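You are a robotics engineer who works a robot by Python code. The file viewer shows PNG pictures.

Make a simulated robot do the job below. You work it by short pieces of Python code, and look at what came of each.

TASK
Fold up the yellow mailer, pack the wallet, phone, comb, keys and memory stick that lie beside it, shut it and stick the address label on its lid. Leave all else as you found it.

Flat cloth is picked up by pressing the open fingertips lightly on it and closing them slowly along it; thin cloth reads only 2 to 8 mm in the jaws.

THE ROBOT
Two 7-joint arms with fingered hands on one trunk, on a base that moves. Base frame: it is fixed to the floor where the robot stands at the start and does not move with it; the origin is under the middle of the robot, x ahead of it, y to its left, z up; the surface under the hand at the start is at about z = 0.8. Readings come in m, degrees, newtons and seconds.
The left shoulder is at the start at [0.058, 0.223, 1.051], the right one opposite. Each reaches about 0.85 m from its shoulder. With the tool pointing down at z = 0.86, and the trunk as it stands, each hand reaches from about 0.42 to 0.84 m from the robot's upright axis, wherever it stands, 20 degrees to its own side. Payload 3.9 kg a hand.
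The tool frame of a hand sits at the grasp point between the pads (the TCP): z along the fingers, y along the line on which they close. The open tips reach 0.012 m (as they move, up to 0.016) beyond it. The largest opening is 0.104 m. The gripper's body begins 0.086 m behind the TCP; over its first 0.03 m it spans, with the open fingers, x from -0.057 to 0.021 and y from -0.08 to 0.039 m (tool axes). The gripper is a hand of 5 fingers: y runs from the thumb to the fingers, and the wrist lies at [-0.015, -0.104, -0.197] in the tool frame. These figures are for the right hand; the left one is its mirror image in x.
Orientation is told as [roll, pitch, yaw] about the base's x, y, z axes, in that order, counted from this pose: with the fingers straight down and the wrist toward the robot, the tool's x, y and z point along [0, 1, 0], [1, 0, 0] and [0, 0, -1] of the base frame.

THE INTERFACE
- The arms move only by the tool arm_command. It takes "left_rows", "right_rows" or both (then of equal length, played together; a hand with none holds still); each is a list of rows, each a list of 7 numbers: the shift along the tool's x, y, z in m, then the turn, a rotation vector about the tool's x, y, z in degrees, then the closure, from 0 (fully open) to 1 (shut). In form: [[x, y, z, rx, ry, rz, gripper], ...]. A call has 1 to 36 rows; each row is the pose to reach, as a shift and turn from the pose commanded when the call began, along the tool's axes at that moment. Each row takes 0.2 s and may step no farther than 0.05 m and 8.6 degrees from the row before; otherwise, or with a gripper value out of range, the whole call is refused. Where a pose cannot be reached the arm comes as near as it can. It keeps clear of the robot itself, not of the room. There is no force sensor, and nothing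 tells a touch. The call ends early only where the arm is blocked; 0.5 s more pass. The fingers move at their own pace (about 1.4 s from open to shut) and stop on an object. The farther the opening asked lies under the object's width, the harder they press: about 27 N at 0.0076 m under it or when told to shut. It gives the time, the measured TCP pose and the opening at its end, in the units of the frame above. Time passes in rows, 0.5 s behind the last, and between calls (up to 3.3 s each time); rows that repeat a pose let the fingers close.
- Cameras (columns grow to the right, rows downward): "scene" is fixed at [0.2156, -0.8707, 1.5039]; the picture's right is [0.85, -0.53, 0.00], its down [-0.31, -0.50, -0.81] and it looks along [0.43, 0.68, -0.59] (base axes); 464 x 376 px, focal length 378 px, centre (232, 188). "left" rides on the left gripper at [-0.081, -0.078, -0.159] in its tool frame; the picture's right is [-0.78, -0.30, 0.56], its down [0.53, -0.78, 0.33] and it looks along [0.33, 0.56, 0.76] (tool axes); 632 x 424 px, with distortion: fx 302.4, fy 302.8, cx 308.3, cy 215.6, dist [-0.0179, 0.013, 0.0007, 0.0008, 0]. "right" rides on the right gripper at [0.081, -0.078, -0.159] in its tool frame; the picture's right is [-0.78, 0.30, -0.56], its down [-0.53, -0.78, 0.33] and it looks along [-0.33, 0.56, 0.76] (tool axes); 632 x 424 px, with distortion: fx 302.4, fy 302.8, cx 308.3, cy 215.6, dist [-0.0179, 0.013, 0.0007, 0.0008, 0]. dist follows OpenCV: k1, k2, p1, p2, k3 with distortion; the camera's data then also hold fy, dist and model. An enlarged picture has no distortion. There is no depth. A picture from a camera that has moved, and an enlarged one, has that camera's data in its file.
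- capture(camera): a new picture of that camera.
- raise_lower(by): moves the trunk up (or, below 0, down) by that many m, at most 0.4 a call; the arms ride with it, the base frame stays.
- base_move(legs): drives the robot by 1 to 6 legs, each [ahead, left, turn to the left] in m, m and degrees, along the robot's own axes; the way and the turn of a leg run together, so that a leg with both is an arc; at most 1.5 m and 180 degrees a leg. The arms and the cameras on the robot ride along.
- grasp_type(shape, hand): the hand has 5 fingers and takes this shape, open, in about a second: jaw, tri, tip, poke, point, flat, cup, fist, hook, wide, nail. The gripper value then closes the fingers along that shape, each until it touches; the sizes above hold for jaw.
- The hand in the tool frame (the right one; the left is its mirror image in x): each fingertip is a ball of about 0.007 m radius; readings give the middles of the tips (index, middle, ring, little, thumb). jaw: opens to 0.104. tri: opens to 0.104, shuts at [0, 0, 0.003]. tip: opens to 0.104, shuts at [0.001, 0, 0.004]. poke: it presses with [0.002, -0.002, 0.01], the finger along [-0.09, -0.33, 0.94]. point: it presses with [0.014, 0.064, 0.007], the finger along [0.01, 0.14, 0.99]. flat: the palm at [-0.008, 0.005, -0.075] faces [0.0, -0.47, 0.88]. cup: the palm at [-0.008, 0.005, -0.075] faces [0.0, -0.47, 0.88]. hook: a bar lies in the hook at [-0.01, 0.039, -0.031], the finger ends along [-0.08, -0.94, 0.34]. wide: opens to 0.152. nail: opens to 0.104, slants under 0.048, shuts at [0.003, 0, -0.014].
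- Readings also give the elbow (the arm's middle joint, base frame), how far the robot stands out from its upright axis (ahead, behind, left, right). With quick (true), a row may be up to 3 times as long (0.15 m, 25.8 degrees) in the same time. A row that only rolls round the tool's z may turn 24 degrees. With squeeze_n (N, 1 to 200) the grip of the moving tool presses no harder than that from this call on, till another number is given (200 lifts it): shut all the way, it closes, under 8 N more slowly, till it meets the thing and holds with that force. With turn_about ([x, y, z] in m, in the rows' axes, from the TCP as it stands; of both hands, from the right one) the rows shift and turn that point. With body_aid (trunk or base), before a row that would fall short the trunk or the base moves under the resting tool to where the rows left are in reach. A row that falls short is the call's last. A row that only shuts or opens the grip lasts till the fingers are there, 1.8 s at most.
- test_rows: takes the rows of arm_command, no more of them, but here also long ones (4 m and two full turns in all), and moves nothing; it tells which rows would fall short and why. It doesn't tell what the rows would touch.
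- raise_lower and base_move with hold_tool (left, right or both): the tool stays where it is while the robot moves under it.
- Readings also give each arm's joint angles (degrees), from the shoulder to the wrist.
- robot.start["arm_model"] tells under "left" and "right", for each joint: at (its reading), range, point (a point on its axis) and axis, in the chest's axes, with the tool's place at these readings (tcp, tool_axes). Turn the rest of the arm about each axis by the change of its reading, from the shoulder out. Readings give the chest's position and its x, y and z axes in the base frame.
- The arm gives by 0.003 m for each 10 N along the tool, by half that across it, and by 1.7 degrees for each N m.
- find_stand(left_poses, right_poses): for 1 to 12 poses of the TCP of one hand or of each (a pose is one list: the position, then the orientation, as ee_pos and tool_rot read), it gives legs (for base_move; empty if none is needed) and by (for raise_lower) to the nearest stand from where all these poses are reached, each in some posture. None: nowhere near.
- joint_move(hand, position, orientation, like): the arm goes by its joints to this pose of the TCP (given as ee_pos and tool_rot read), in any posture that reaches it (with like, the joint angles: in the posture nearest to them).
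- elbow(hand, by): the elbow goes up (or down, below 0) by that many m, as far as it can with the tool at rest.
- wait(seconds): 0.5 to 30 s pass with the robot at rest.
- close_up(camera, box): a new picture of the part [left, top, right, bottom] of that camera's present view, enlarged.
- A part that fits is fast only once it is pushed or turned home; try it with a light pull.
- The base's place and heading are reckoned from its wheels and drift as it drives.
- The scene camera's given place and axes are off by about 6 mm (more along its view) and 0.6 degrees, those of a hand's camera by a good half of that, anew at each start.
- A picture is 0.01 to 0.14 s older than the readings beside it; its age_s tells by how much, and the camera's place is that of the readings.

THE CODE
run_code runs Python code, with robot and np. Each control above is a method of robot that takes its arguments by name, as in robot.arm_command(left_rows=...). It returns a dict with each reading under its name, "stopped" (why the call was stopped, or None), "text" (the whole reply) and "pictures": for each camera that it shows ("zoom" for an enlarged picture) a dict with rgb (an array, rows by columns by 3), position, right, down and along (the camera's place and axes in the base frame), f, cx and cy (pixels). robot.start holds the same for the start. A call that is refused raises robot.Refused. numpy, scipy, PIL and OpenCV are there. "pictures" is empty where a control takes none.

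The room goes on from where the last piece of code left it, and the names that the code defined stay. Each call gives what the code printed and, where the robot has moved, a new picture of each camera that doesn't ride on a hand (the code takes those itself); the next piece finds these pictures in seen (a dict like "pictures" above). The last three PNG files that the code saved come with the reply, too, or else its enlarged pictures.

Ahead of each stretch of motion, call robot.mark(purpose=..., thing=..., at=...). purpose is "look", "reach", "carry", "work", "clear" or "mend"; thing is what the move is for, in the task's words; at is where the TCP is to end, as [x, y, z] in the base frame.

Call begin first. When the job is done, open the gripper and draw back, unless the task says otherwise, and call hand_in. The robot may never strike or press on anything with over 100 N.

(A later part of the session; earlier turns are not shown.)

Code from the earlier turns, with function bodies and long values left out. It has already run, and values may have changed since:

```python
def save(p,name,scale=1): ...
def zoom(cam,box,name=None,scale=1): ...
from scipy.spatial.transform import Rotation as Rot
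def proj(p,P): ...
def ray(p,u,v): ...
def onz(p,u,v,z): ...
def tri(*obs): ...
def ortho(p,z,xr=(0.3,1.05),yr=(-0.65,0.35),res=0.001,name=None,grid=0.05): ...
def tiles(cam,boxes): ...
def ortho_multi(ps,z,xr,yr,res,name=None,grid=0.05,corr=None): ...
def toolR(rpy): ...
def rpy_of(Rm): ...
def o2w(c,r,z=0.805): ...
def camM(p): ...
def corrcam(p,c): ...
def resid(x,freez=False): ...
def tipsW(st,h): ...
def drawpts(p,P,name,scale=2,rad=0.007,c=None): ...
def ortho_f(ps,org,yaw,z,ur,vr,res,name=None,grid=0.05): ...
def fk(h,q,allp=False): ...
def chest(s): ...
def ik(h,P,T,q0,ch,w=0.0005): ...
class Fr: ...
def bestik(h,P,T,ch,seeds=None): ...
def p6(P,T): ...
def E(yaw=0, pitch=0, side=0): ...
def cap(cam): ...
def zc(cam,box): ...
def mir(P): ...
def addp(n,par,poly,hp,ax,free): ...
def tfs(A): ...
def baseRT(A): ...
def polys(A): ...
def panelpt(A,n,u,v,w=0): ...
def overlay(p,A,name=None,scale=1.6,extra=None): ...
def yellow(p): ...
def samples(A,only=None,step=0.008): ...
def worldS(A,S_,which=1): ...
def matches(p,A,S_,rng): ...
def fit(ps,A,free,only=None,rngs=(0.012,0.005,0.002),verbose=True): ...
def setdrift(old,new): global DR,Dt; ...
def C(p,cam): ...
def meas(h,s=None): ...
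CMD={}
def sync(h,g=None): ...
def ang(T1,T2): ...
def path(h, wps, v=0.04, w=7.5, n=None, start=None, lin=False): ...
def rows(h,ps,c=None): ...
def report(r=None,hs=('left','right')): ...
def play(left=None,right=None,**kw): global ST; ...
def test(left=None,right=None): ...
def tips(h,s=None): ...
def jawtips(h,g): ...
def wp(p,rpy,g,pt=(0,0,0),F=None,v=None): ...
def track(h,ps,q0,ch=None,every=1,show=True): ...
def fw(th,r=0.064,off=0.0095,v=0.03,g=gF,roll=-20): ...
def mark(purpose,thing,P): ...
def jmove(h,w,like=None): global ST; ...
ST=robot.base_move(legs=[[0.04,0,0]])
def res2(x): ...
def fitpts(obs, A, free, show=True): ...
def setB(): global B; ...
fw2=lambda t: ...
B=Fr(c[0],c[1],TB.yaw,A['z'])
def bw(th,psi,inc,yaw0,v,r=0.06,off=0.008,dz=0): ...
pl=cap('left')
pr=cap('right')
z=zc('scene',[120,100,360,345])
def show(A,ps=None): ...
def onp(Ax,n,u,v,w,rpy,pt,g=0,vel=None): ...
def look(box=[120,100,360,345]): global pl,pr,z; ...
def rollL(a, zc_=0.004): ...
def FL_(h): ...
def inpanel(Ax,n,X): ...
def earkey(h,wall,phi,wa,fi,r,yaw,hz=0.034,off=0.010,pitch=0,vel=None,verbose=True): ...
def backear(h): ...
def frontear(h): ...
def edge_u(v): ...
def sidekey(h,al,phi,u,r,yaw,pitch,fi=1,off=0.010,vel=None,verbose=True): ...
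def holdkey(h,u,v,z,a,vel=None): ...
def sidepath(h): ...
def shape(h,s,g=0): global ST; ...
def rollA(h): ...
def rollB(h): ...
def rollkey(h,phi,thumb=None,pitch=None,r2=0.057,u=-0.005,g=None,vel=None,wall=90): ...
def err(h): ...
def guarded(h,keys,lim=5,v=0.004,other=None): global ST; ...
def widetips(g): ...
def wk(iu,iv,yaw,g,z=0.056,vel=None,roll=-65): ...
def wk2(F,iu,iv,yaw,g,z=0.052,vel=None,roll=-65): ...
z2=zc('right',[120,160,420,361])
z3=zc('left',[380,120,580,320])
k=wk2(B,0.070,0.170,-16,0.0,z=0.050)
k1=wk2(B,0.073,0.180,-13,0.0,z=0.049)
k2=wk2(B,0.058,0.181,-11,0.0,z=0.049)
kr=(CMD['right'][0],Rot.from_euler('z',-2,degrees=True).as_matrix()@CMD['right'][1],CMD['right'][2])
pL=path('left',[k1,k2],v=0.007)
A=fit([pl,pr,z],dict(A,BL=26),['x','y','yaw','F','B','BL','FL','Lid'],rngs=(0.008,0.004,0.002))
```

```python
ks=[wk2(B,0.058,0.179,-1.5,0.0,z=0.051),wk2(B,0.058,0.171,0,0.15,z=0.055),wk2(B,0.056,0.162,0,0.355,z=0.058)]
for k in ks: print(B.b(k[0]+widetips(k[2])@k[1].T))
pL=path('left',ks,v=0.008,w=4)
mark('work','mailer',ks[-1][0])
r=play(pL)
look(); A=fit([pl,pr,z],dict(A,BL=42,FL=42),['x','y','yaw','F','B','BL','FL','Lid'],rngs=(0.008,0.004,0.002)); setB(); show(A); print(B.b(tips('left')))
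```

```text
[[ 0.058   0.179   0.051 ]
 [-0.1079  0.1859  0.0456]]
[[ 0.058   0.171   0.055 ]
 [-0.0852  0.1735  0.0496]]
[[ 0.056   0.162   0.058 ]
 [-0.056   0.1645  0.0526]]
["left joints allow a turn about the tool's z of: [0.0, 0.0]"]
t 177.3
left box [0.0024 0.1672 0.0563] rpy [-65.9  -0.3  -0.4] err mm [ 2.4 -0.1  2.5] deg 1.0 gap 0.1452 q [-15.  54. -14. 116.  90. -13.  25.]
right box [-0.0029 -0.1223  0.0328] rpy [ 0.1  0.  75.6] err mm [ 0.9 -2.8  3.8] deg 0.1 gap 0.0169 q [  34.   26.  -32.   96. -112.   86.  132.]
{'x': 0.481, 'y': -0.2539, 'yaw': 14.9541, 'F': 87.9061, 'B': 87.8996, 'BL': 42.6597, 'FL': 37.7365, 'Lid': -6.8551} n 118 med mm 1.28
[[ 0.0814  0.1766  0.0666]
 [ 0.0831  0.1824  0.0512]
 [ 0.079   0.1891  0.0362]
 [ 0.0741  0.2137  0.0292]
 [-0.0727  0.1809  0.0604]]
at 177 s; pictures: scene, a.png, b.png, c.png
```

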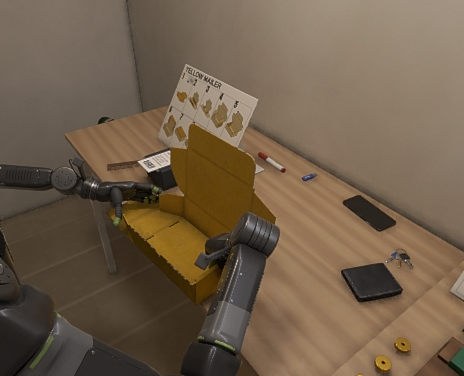

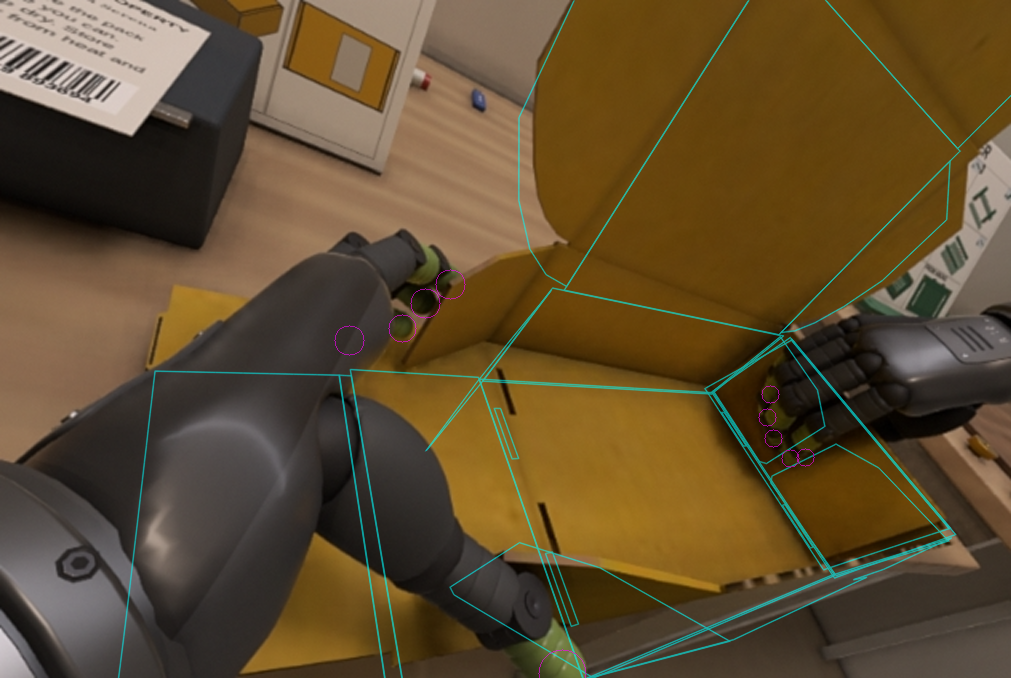

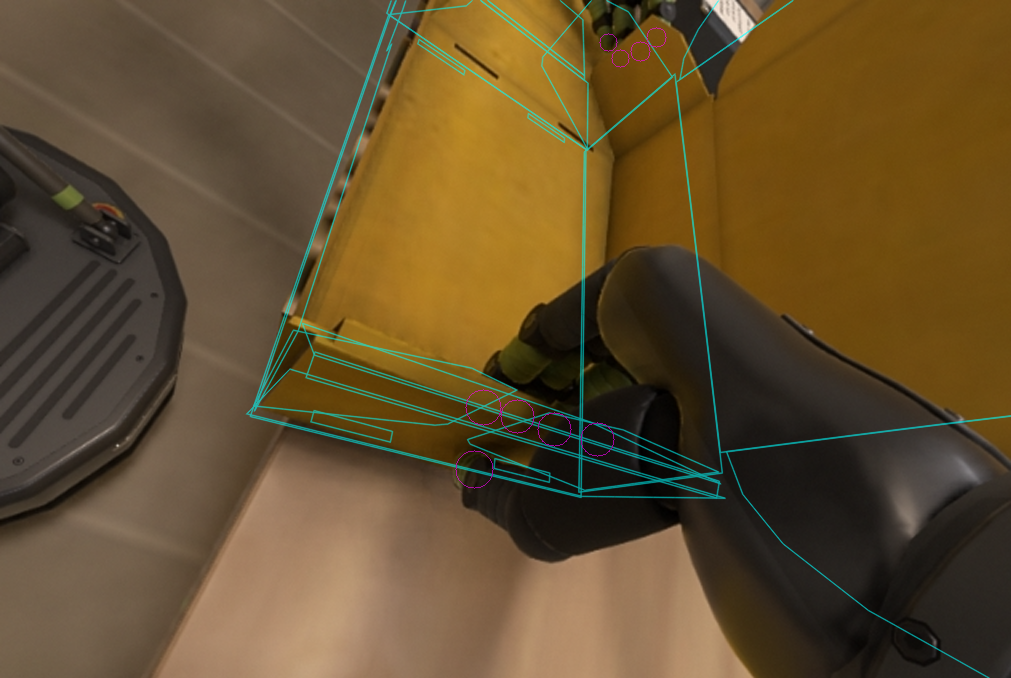

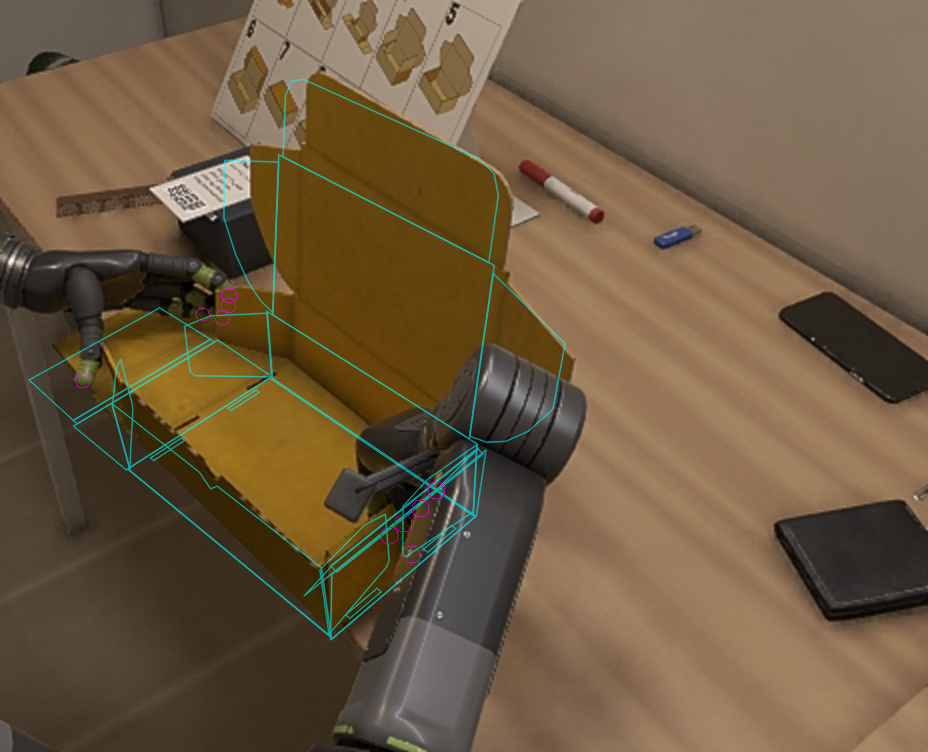

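```python
r=robot.capture(camera='left'); print(r['text'])
obs=[(z,2,(54,343),'IL',-0.073,0.286),(z,2,(103,343),'FL',-0.1385,0.197),(z,2,(333,634),'base',-0.0787,-0.125),(z,2,(217,287),'BL',0.1385,0.197),(z,2,(251,145),'DL',0.279,0.183),
     (pl,1.6,(501,369),'base',0.058,0.119),(pl,1.6,(513,414),'base',0.0255,0.119),(pl,1.6,(542,503),'base',-0.0255,0.119),(pl,1.6,(174,286),'IL',0.073,0.286),(pl,1.6,(559,242),'B',0.1545,0.1225),(pl,1.6,(724,587),'F',-0.1545,0.1225),
     (pr,1.6,(456,46),'base',-0.058,0.119),(pr,1.6,(498,77),'base',-0.0255,0.119),(pr,1.6,(560,124),'base',0.0255,0.119)]
A1=fitpts(obs,dict(A,yaw=11,BL=22,FL=22,Lid=0),['x','y','z','yaw','roll','pitch','F','B','FL','BL','Lid'])
A1=fit([pl,pr,z],A1,['x','y','z','yaw','F','B','BL','FL','Lid','pitch','roll','SL'],rngs=(0.004,0.002))
show(A1)
```

```text
taken
{'x': 0.494, 'y': -0.2497, 'z': 0.8061, 'yaw': 11.3487, 'roll': 3.7, 'pitch': -0.9643, 'F': 83.2838, 'B': 82.3756, 'FL': 15.5746, 'BL': 30.5498, 'Lid': 4.909} res mm [-2.   1.4 -0.2 -0.6 -0.2 -0.1  0.8  0.6 -0.2 -0.5 -0.6 -0.1  0.8  0.8 -0.2  0.1  1.9 -1.6 -1.4  1.1 -0.4  0.1  0.2  0.   1.2  0.6  0.6 -0.9]
{'x': 0.4927, 'y': -0.2491, 'z': 0.8079, 'yaw': 11.1932, 'F': 82.8622, 'B': 85.4514, 'BL': 28.5584, 'FL': 14.7702, 'Lid': 0.071, 'pitch': -0.0415, 'roll': 2.6233, 'SL': 0.5203} n 290 med mm 0.59
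at 177 s; pictures: a.png, b.png, c.png
```

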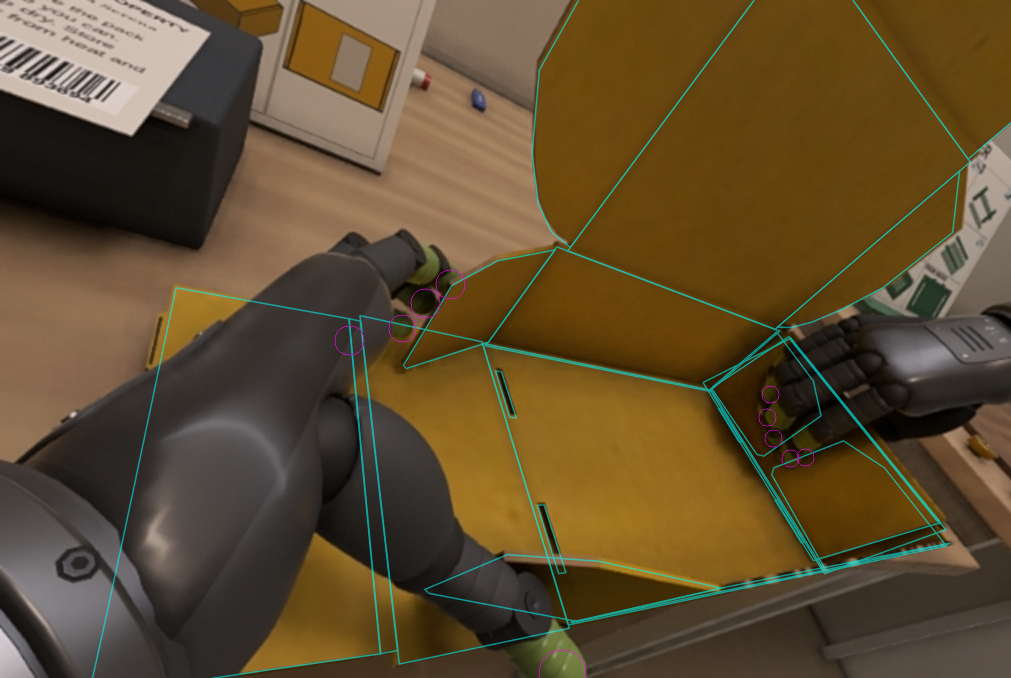

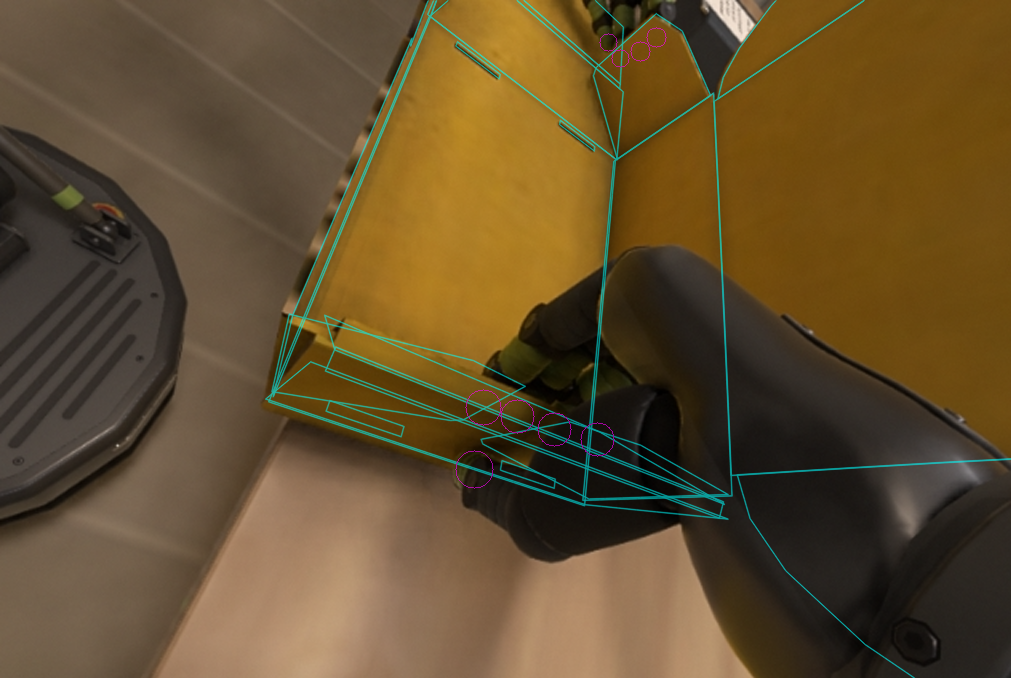

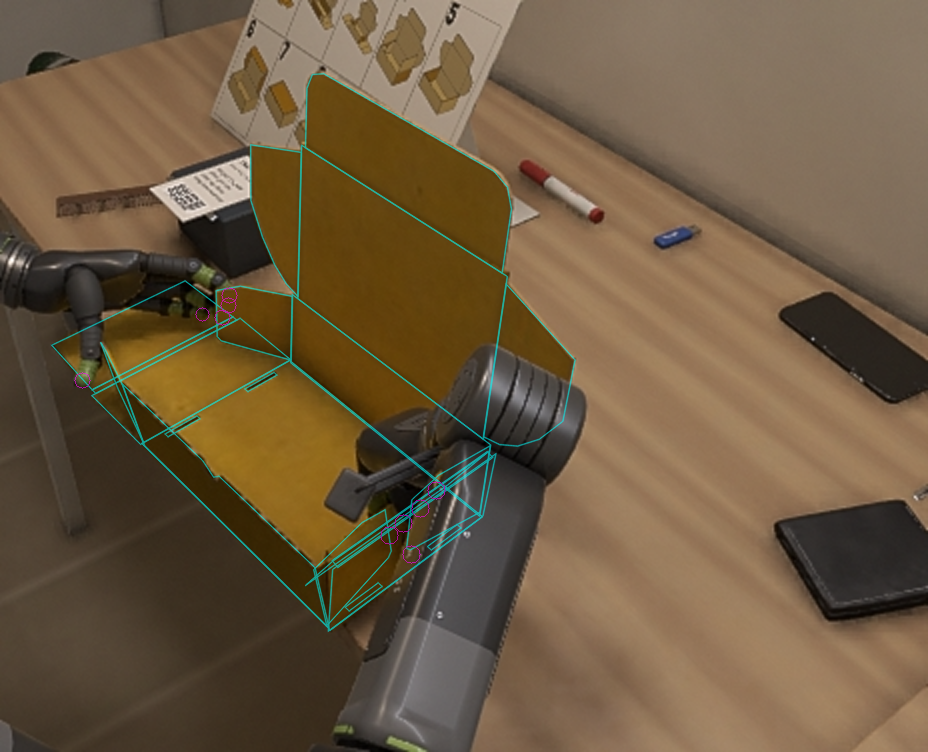

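```python
A=A1; setB(); report(); print(B.b(tips('left'))); print(ST['left_fingertips'])
for n,u in(('FL',-0.1385),('BL',0.1385)): print(n,B.b(panelpt(A,n,u,0.197)))
z3=zc('left',[230,280,445,424]); save(z3,'a.png',1.5)
z4=zc('scene',[100,165,190,240]); save(z4,'b.png',1.5)
z2=zc('left',[440,190,632,380]); save(z2,'c.png',1.5)
```

```text
left box [-0.0181  0.1679  0.052 ] rpy [-65.9  -0.3   3.5] err mm [2.4 0.1 2.5] deg 1.0 gap 0.1452 q [-15.  54. -14. 116.  90. -13.  25.]
right box [-0.0038 -0.1212  0.0285] rpy [ 0.1  0.  79.5] err mm [ 1.1 -2.7  3.8] deg 0.1 gap 0.0169 q [  34.   26.  -32.   96. -112.   86.  132.]
[[ 0.0573  0.1792  0.0623]
 [ 0.0586  0.1851  0.0469]
 [ 0.0541  0.1915  0.0319]
 [ 0.0475  0.2157  0.0249]
 [-0.0967  0.1734  0.0561]]
[[-0.0063, 0.076, -0.0101], [0.0101, 0.0776, -0.0091], [0.0265, 0.0734, -0.0091], [0.0429, 0.0683, -0.0286], [0.0001, -0.0781, -0.0112]]
FL [-0.0666  0.1913  0.0698]
BL [0.0472 0.1845 0.0702]
at 177 s; pictures: a.png, b.png, c.png
```

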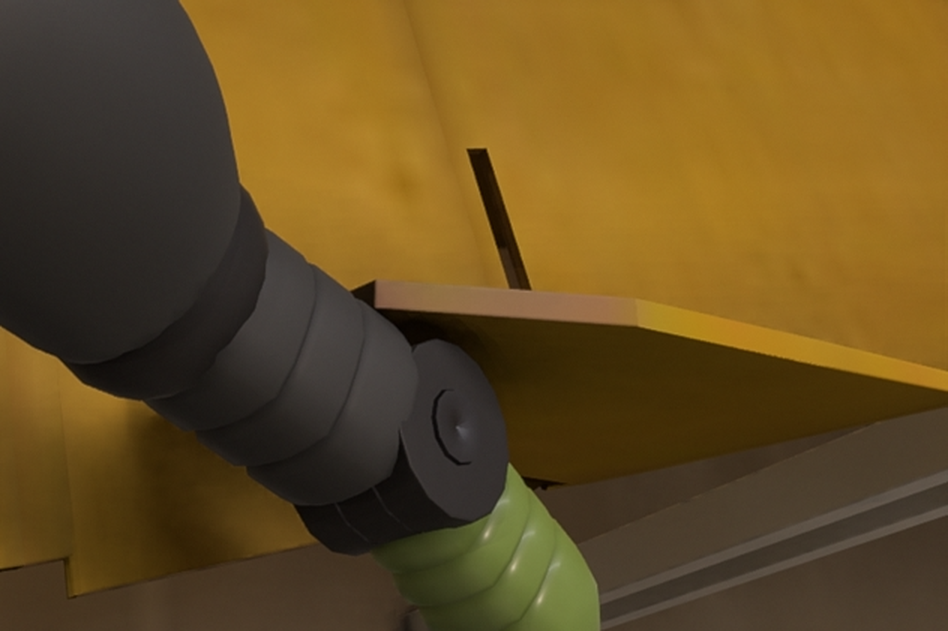

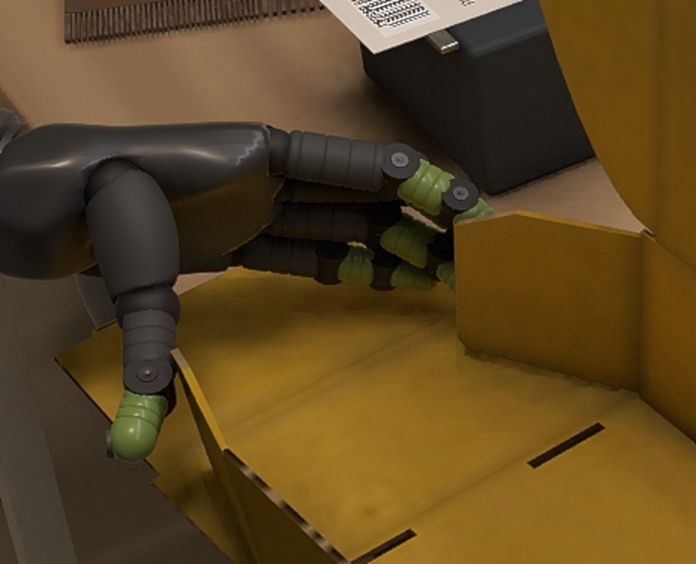

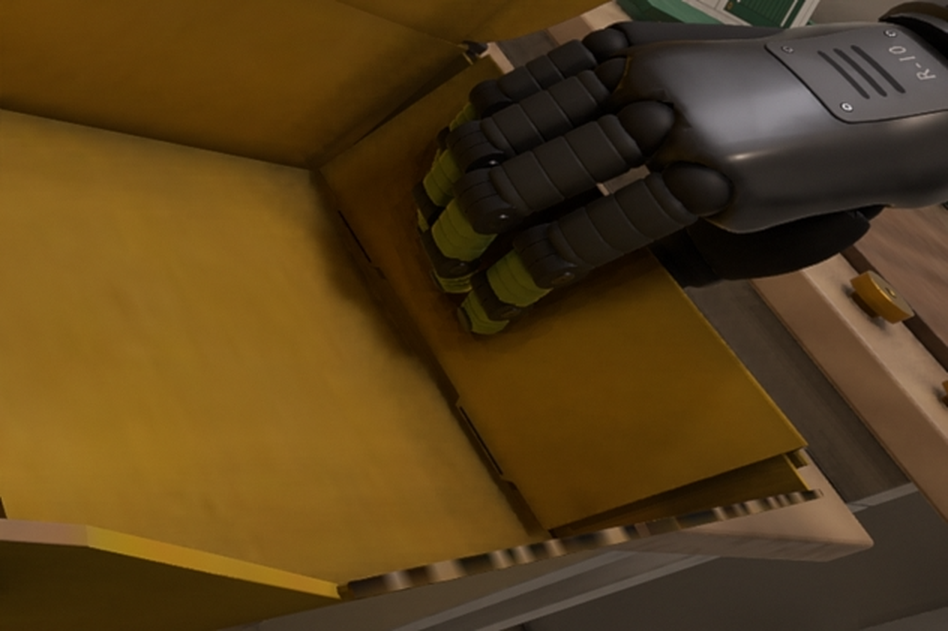

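```python
A=dict(A,z=0.8036,roll=0,pitch=0,SL=0); setB()
print(B.b(CMD['left'][0]))
k1=wp((-0.010,0.180,0.050),(-65,0,0),0.355); k2=wp((-0.002,0.184,0.050),(-65,0,0),0.355); k3=wk2(B,0.052,0.173,0,0.41,z=0.056)
for k in (k2,k3): print(B.b(k[0]),B.b(k[0]+widetips(k[2])@k[1].T))
mark('work','mailer',k3[0])
r=play(path('left',[k1,k2,k3],v=0.006,w=3))
look(); A=fit([pl,pr,z],dict(A,BL=42,FL=42),['x','y','z','roll','yaw','F','B','BL','FL','Lid'],rngs=(0.008,0.004,0.002)); show(A); print(B.b(tips('left')))
```

```text
[-0.0205  0.1678  0.0538]
[-0.002  0.184  0.05 ] [[ 0.054   0.1787  0.0542]
 [-0.058   0.1813  0.0487]]
[0.0002 0.1783 0.0519] [[ 0.052   0.173   0.056 ]
 [-0.0517  0.1755  0.0506]]
["left joints allow a turn about the tool's z of: [170.0, 0.0]"]
t 179.0
left box [0.0019 0.1797 0.0551] rpy [-66.4  -0.3   0.1] err mm [1.7 1.4 3.2] deg 1.4 gap 0.1419 q [-11.  51. -12. 110. 104. -23.  11.]
right box [-0.0037 -0.121   0.0326] rpy [ 0.2 -0.  79.4] err mm [ 1.1 -2.5  3.6] deg 0.3 gap 0.0169 q [  34.   26.  -32.   96. -112.   86.  132.]
{'x': 0.4962, 'y': -0.2486, 'z': 0.8051, 'roll': 1.0857, 'yaw': 9.137, 'F': 83.3591, 'B': 85.4707, 'BL': 47.9598, 'FL': 25.0676, 'Lid': 0.1488} n 291 med mm 0.56
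[[ 0.0765  0.1838  0.0638]
 [ 0.0764  0.1908  0.0487]
 [ 0.0737  0.1982  0.0339]
 [ 0.0694  0.2217  0.0264]
 [-0.0729  0.1866  0.0573]]
at 179 s; pictures: scene, a.png, b.png, c.png
```

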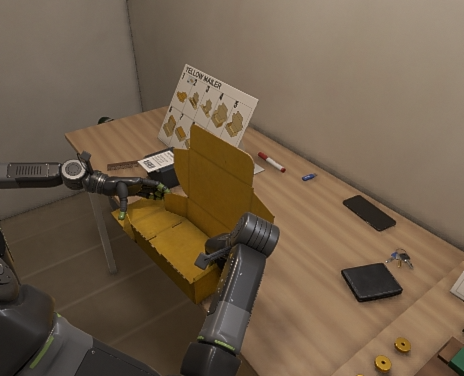

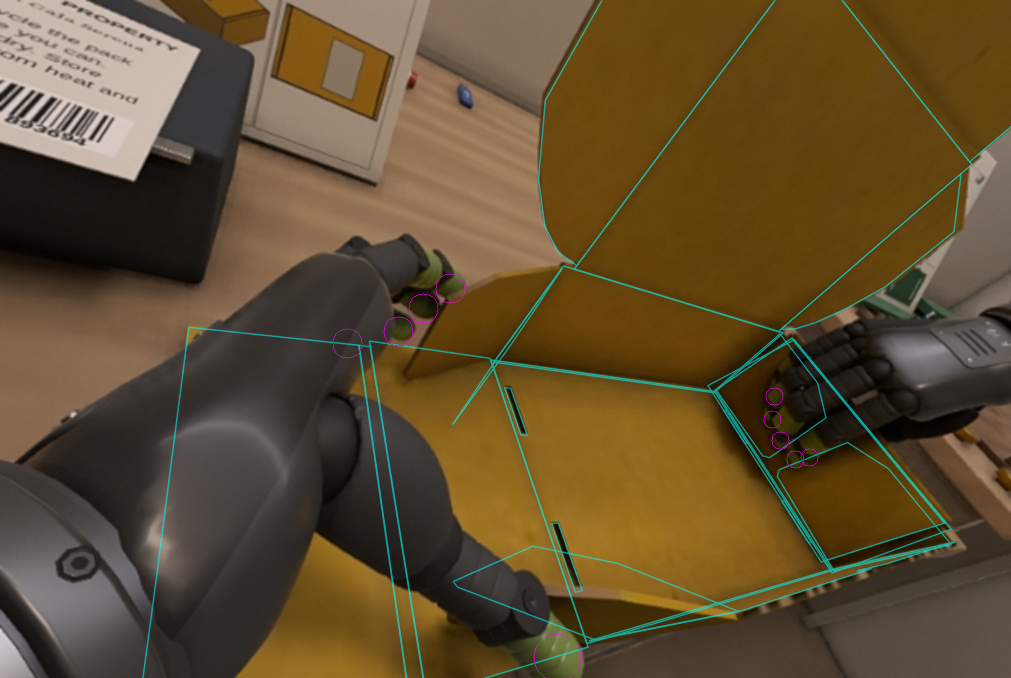

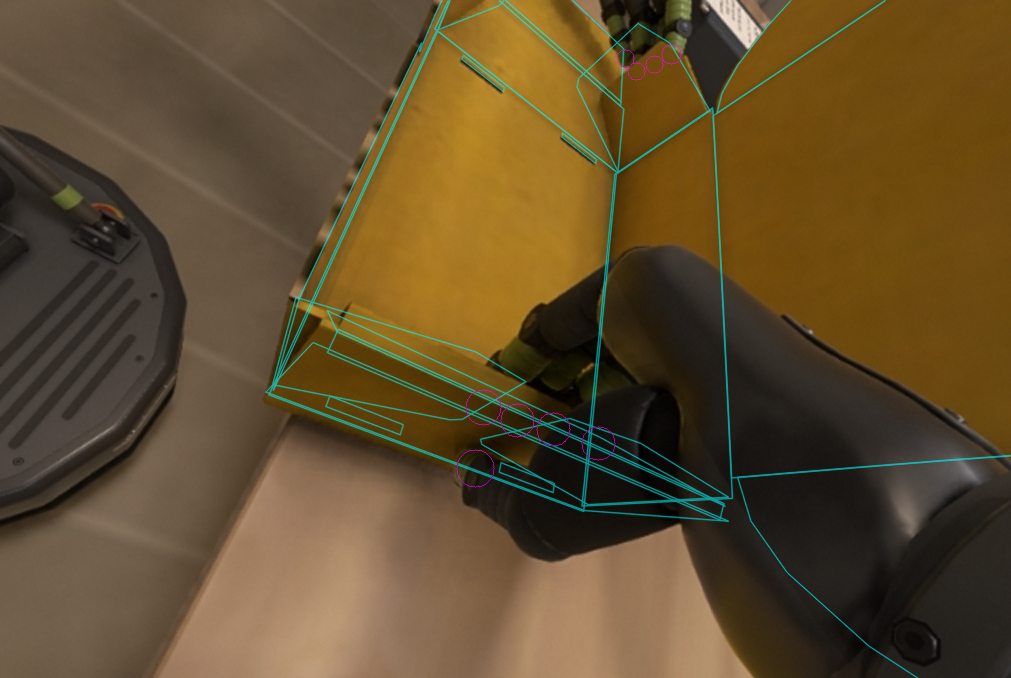

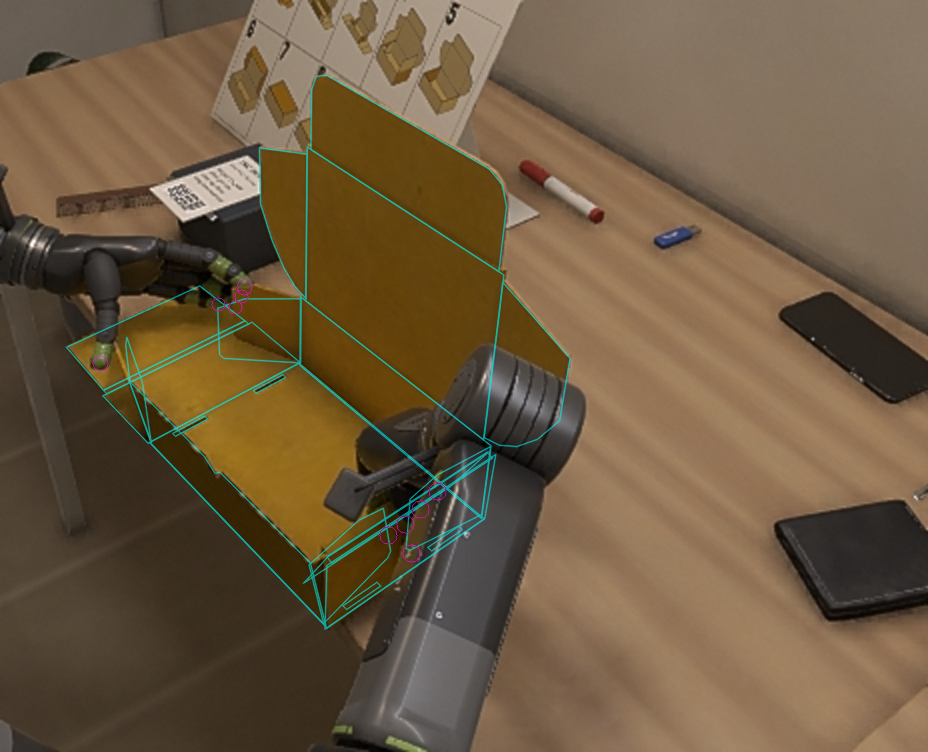

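```python
A=fitpts([(pl,1.6,(468,283),'BL',0.1385,0.197),(pl,1.6,(404,378),'BL',0.086,0.197),(pl,1.6,(547,590),'FL',-0.1385,0.197),(z,2,(117,341),'FL',-0.1385,0.197)],A,['BL','FL'])
print(ST['right_fingertips'], B.b(tips('right')))
z2=zc('left',[470,285,575,375]); save(z2,'a.png',1.5)
z3=zc('left',[430,200,535,290]); save(z3,'b.png',1.5)
z4=zc('right',[160,170,265,260]); save(z4,'c.png',1.5)
```

```text
{'BL': 21.5651, 'FL': 16.6673} res mm [-8.   7.4  0.4 -0.7 -4.9 -2.3 -2.8 -0.5]
[[0.0051, 0.0111, 0.0024], [-0.0115, 0.0147, 0.0029], [-0.0273, 0.018, -0.0014], [-0.0423, 0.0171, -0.0128], [-0.0001, -0.0127, 0.0021]] [[-0.0067 -0.1092  0.0302]
 [ 0.0103 -0.1087  0.0297]
 [ 0.0264 -0.1084  0.0339]
 [ 0.041  -0.112   0.0453]
 [-0.006  -0.1335  0.0305]]
at 179 s; pictures: a.png, b.png, c.png
```

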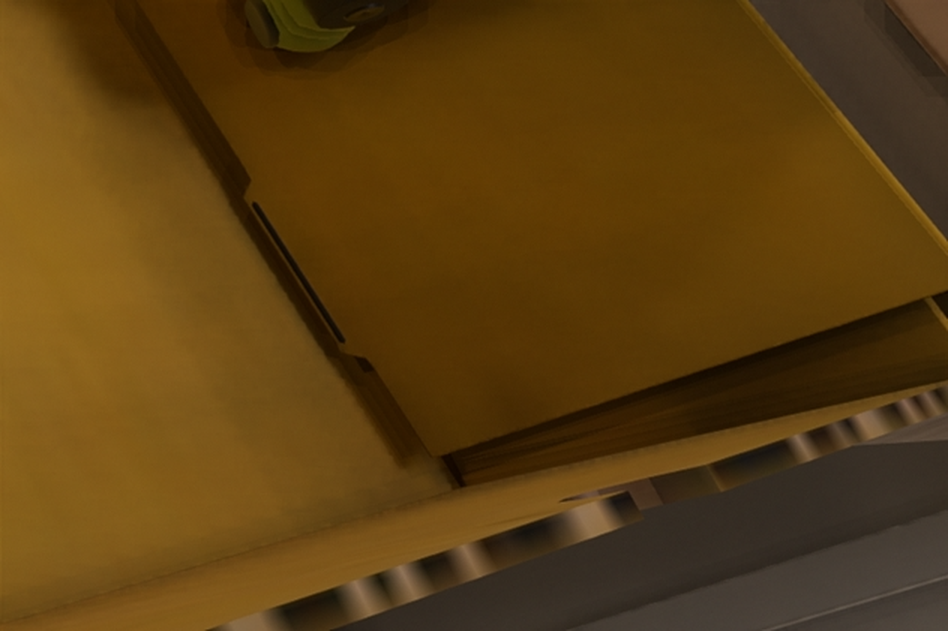

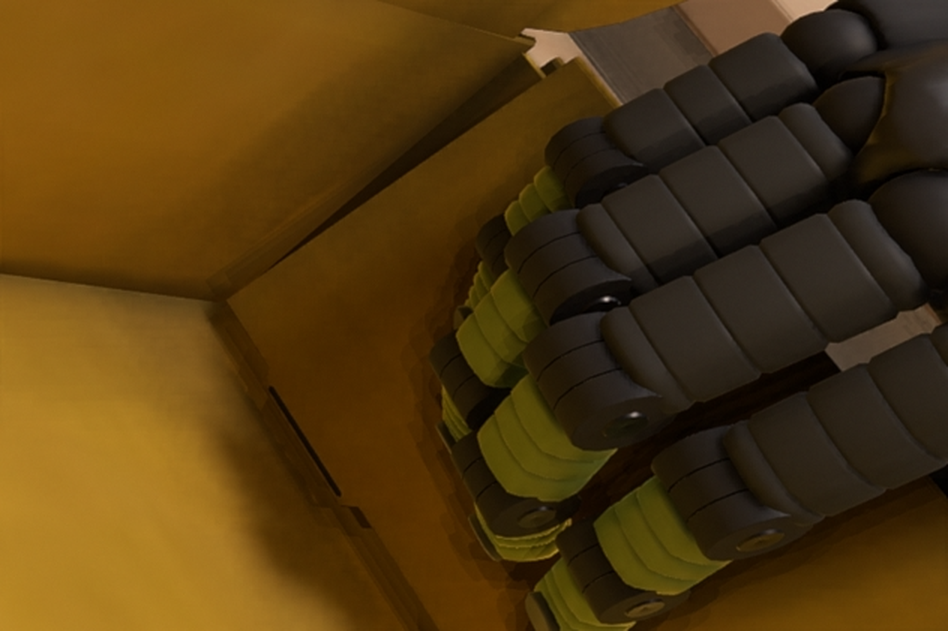

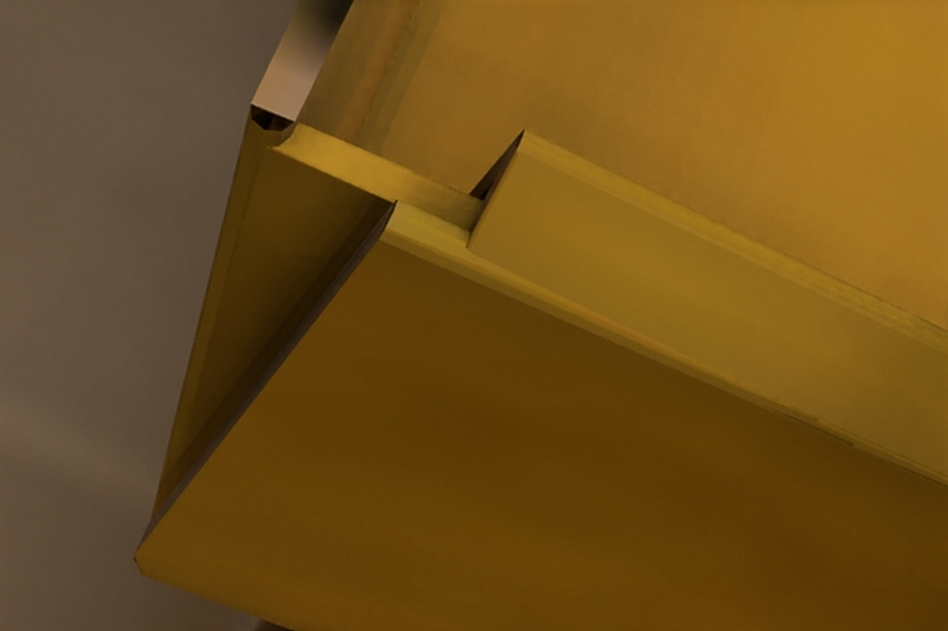

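```python
A=dict(A,z=0.8036,roll=0); setB(); report()
mark('work','mailer',B.w((-0.003,-0.1215,0.028)))
P,T=meas('right'); p=B.b(P); print(p)
ok=guarded('right',[wp((p[0],p[1]+0.003,p[2]+0.001),(0,0,84),0.76)],lim=6)
look(); A1=fit([pl,pr,z],A,['x','y','z','roll','yaw','F','B','Lid'],rngs=(0.005,0.003,0.002)); show(A1)
z4=zc('right',[160,170,265,260]); save(z4,'c.png',1.5)
```

```text
left box [-0.0082  0.1797  0.0551] rpy [-66.4  -0.3   2.2] err mm [1.6 1.4 3.2] deg 1.4 gap 0.1419 q [-11.  51. -12. 110. 104. -23.  11.]
right box [-0.003  -0.1211  0.0326] rpy [ 0.2 -0.  81.5] err mm [ 1.2 -2.5  3.6] deg 0.3 gap 0.0169 q [  34.   26.  -32.   96. -112.   86.  132.]
[-0.003  -0.1211  0.0326]
t 180.0 tcp [-0.0015 -0.1193  0.0338] err [ 1.5 -1.2  0.2] gap 0.023 mid tip [ 0.0111 -0.1026  0.0315] thumb [-0.0033 -0.1357  0.0314]
{'x': 0.4986, 'y': -0.2488, 'z': 0.803, 'roll': 0.7695, 'yaw': 8.9968, 'F': 82.958, 'B': 86.7183, 'Lid': 0.8498} n 299 med mm 0.68
at 181 s; pictures: scene, a.png, b.png, c.png
```

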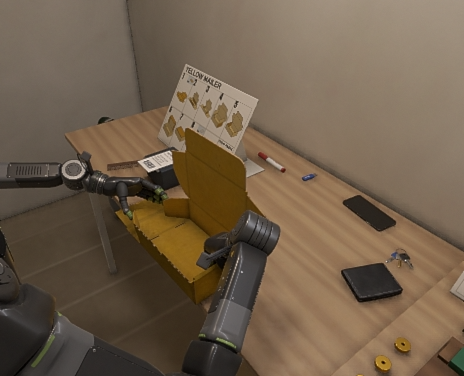

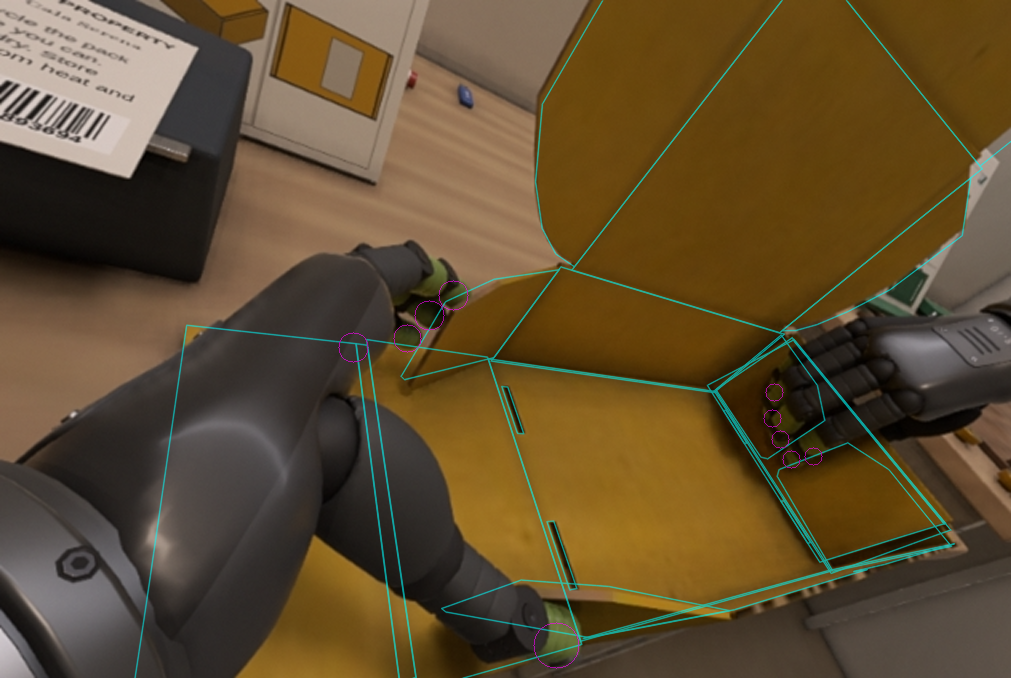

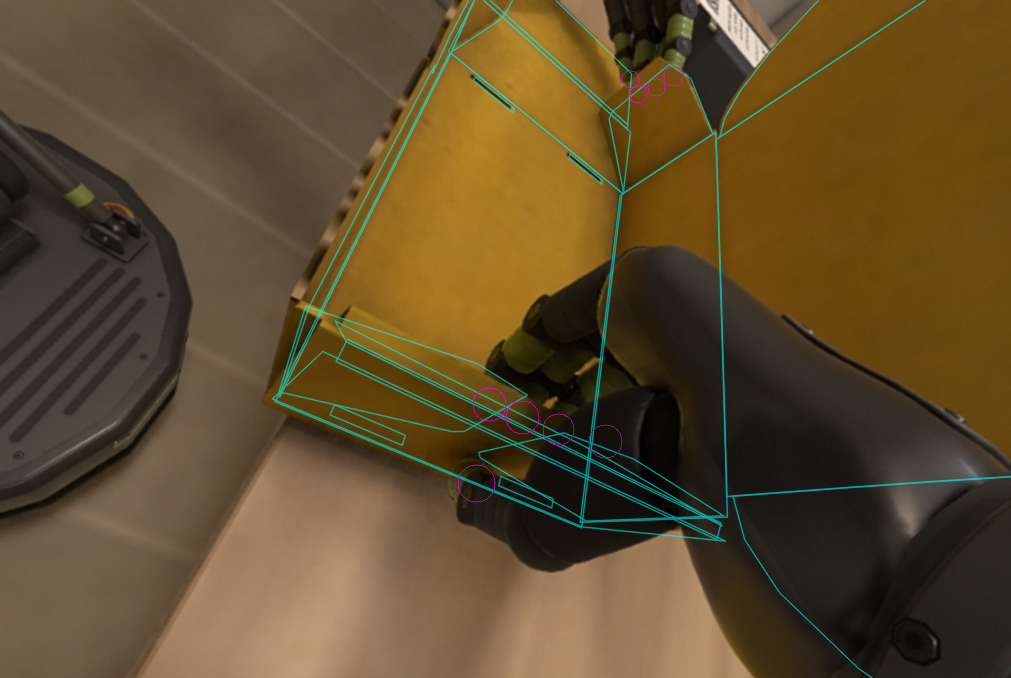

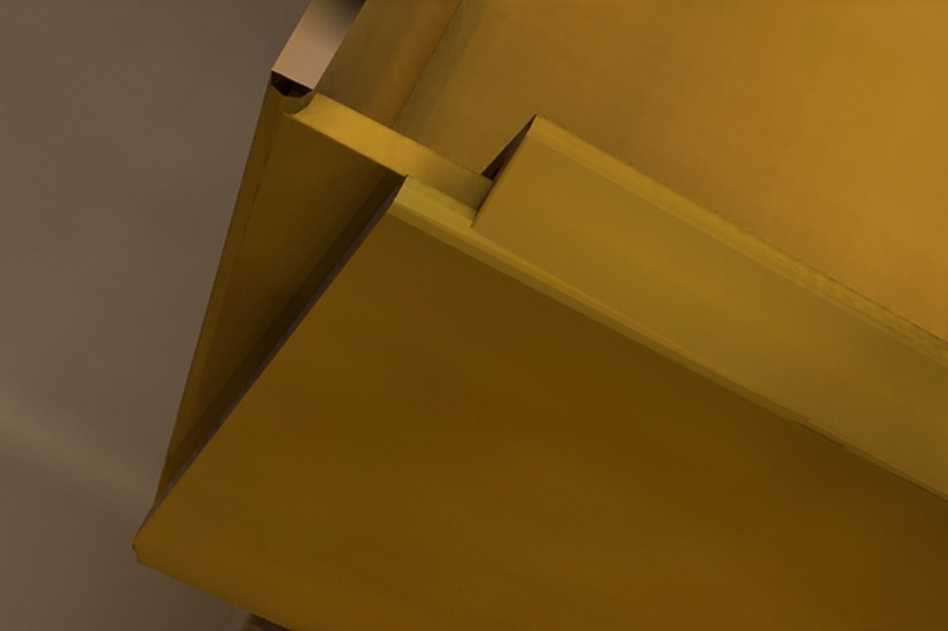

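```python
A=dict(A1,z=0.8036,roll=0); setB(); report(); print(B.b(tips('left'))); print(ST['left_fingertips']); print(ST['text'])
z3=zc('left',[230,280,445,424]); save(z3,'a.png',1.5)
z4=zc('scene',[100,165,190,240]); save(z4,'b.png',1.5)
z2=zc('left',[440,190,632,380]); save(z2,'c.png',1.5)
```

```text
left box [-0.0107  0.1781  0.0542] rpy [-66.2  -0.2   2.4] err mm [ 1.9 -0.7  2.3] deg 1.2 gap 0.1326 q [-11.  51. -12. 110. 103. -22.  12.]
right box [-0.0035 -0.1187  0.0338] rpy [-0.2 -0.1 83.8] err mm [ 1.5 -1.2  0.2] deg 0.4 gap 0.023 q [  34.   25.  -32.   96. -111.   87.  130.]
[[ 0.0603  0.1847  0.0614]
 [ 0.0606  0.1897  0.0465]
 [ 0.0575  0.1957  0.0316]
 [ 0.0527  0.2206  0.0258]
 [-0.0819  0.1801  0.0544]]
[[-0.0049, 0.0713, -0.0061], [0.0108, 0.0717, -0.0047], [0.0269, 0.0688, -0.0043], [0.0423, 0.065, -0.0249], [0.0016, -0.071, -0.0048]]
t: 180.0
left_ee_pos: [0.4602, -0.0746, 0.8578]
left_tool_rot: [-66.2, -0.2, 11.4]
left_finger_gap: 0.1326
left_shape: wide
left_fingertips: [[-0.0049, 0.0713, -0.0061], [0.0108, 0.0717, -0.0047], [0.0269, 0.0688, -0.0043], [0.0423, 0.065, -0.0249], [0.0016, -0.071, -0.0048]]
left_joint angles: [-10.7, 51.0, -12.3, 110.1, 103.3, -22.1, 11.6]
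left_elbow: [0.0336, 0.1718, 0.9804]
right_ee_pos: [0.5137, -0.3666, 0.8374]
right_tool_rot: [-0.2, -0.1, 92.8]
right_finger_gap: 0.023
right_shape: jaw
right_fingertips: [[0.0049, 0.0157, 0.0042], [-0.0106, 0.018, 0.0024], [-0.027, 0.0204, -0.0017], [-0.0425, 0.0202, -0.0141], [0.0, -0.0165, 0.0024]]
right_joint angles: [34.5, 25.2, -32.2, 96.0, -111.3, 87.0, 129.9]
right_elbow: [0.2982, -0.6394, 0.9447]
right joints allow a turn about the tool's z of: [50.0, -330.0]
trunk travel left (down, up): [-0.304, 0.088]
robot x, y, heading: [0.0764, -0.3005, 4.1]
stands out: [0.496, 0.365, 0.555, 0.429]
chest position: [0.0551, -0.3019, 1.189]
chest axes: [[0.9969, 0.0726, -0.0292], [-0.0726, 0.9974, -0.0009], [0.029, 0.003, 0.9996]]
at 181 s; pictures: a.png, b.png, c.png
```

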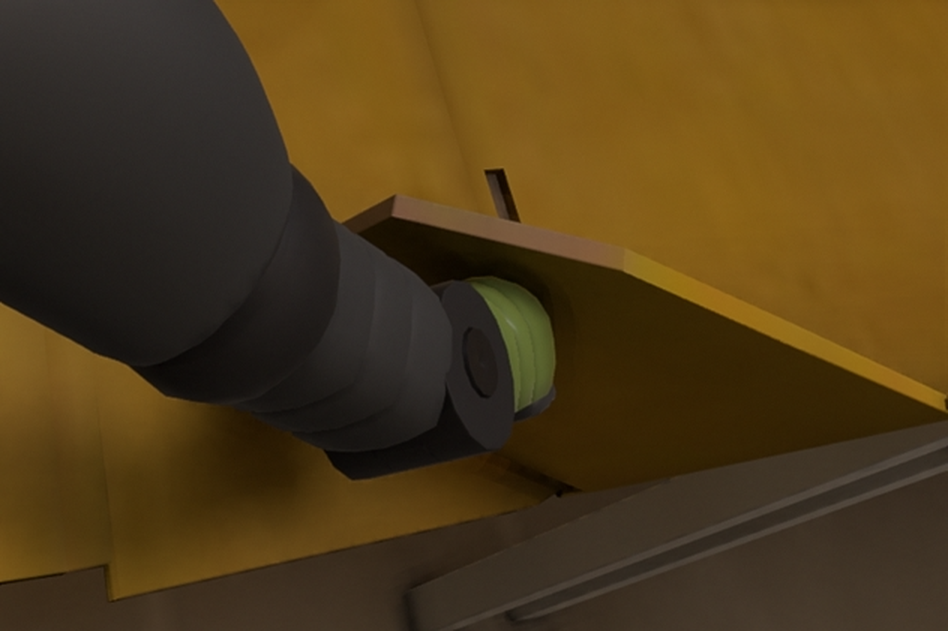

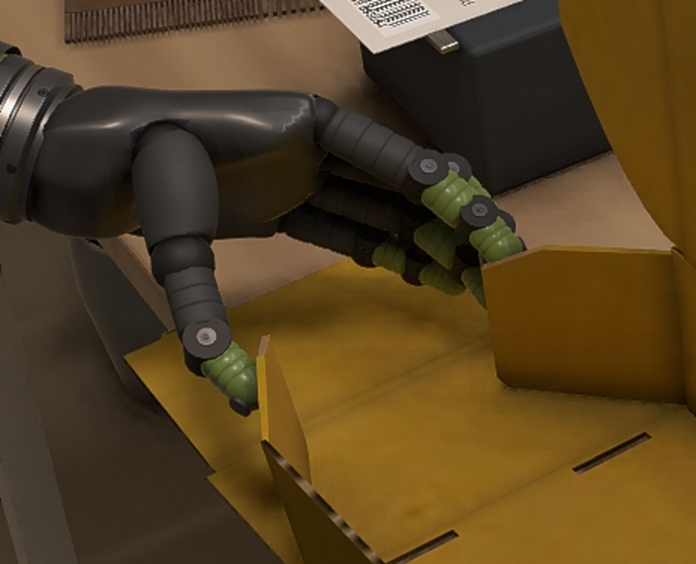

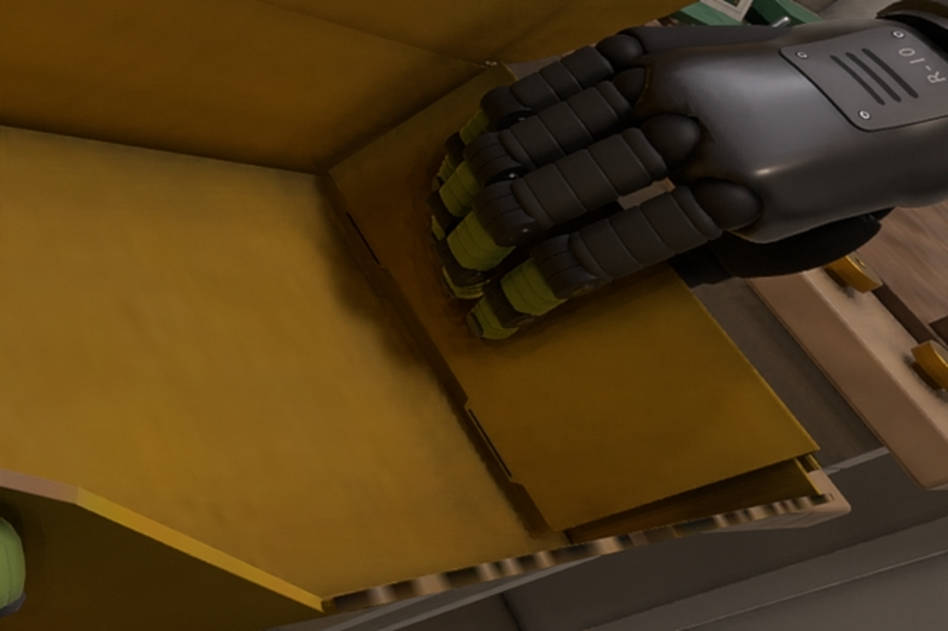

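```python
look(); A1=fit([pl,pr,z],dict(A,B=90,F=85,FL=35,BL=40,Lid=0),['x','y','z','roll','yaw','F','B','Lid','FL','BL'],rngs=(0.012,0.006,0.003,0.002)); show(A1)
```

```text
{'x': 0.5012, 'y': -0.2493, 'z': 0.8032, 'roll': 0.386, 'yaw': 7.5653, 'F': 81.3311, 'B': 90.3258, 'Lid': 0.5646, 'FL': 26.0034, 'BL': 40.8215} n 278 med mm 0.50
at 181 s; pictures: a.png, b.png, c.png
```

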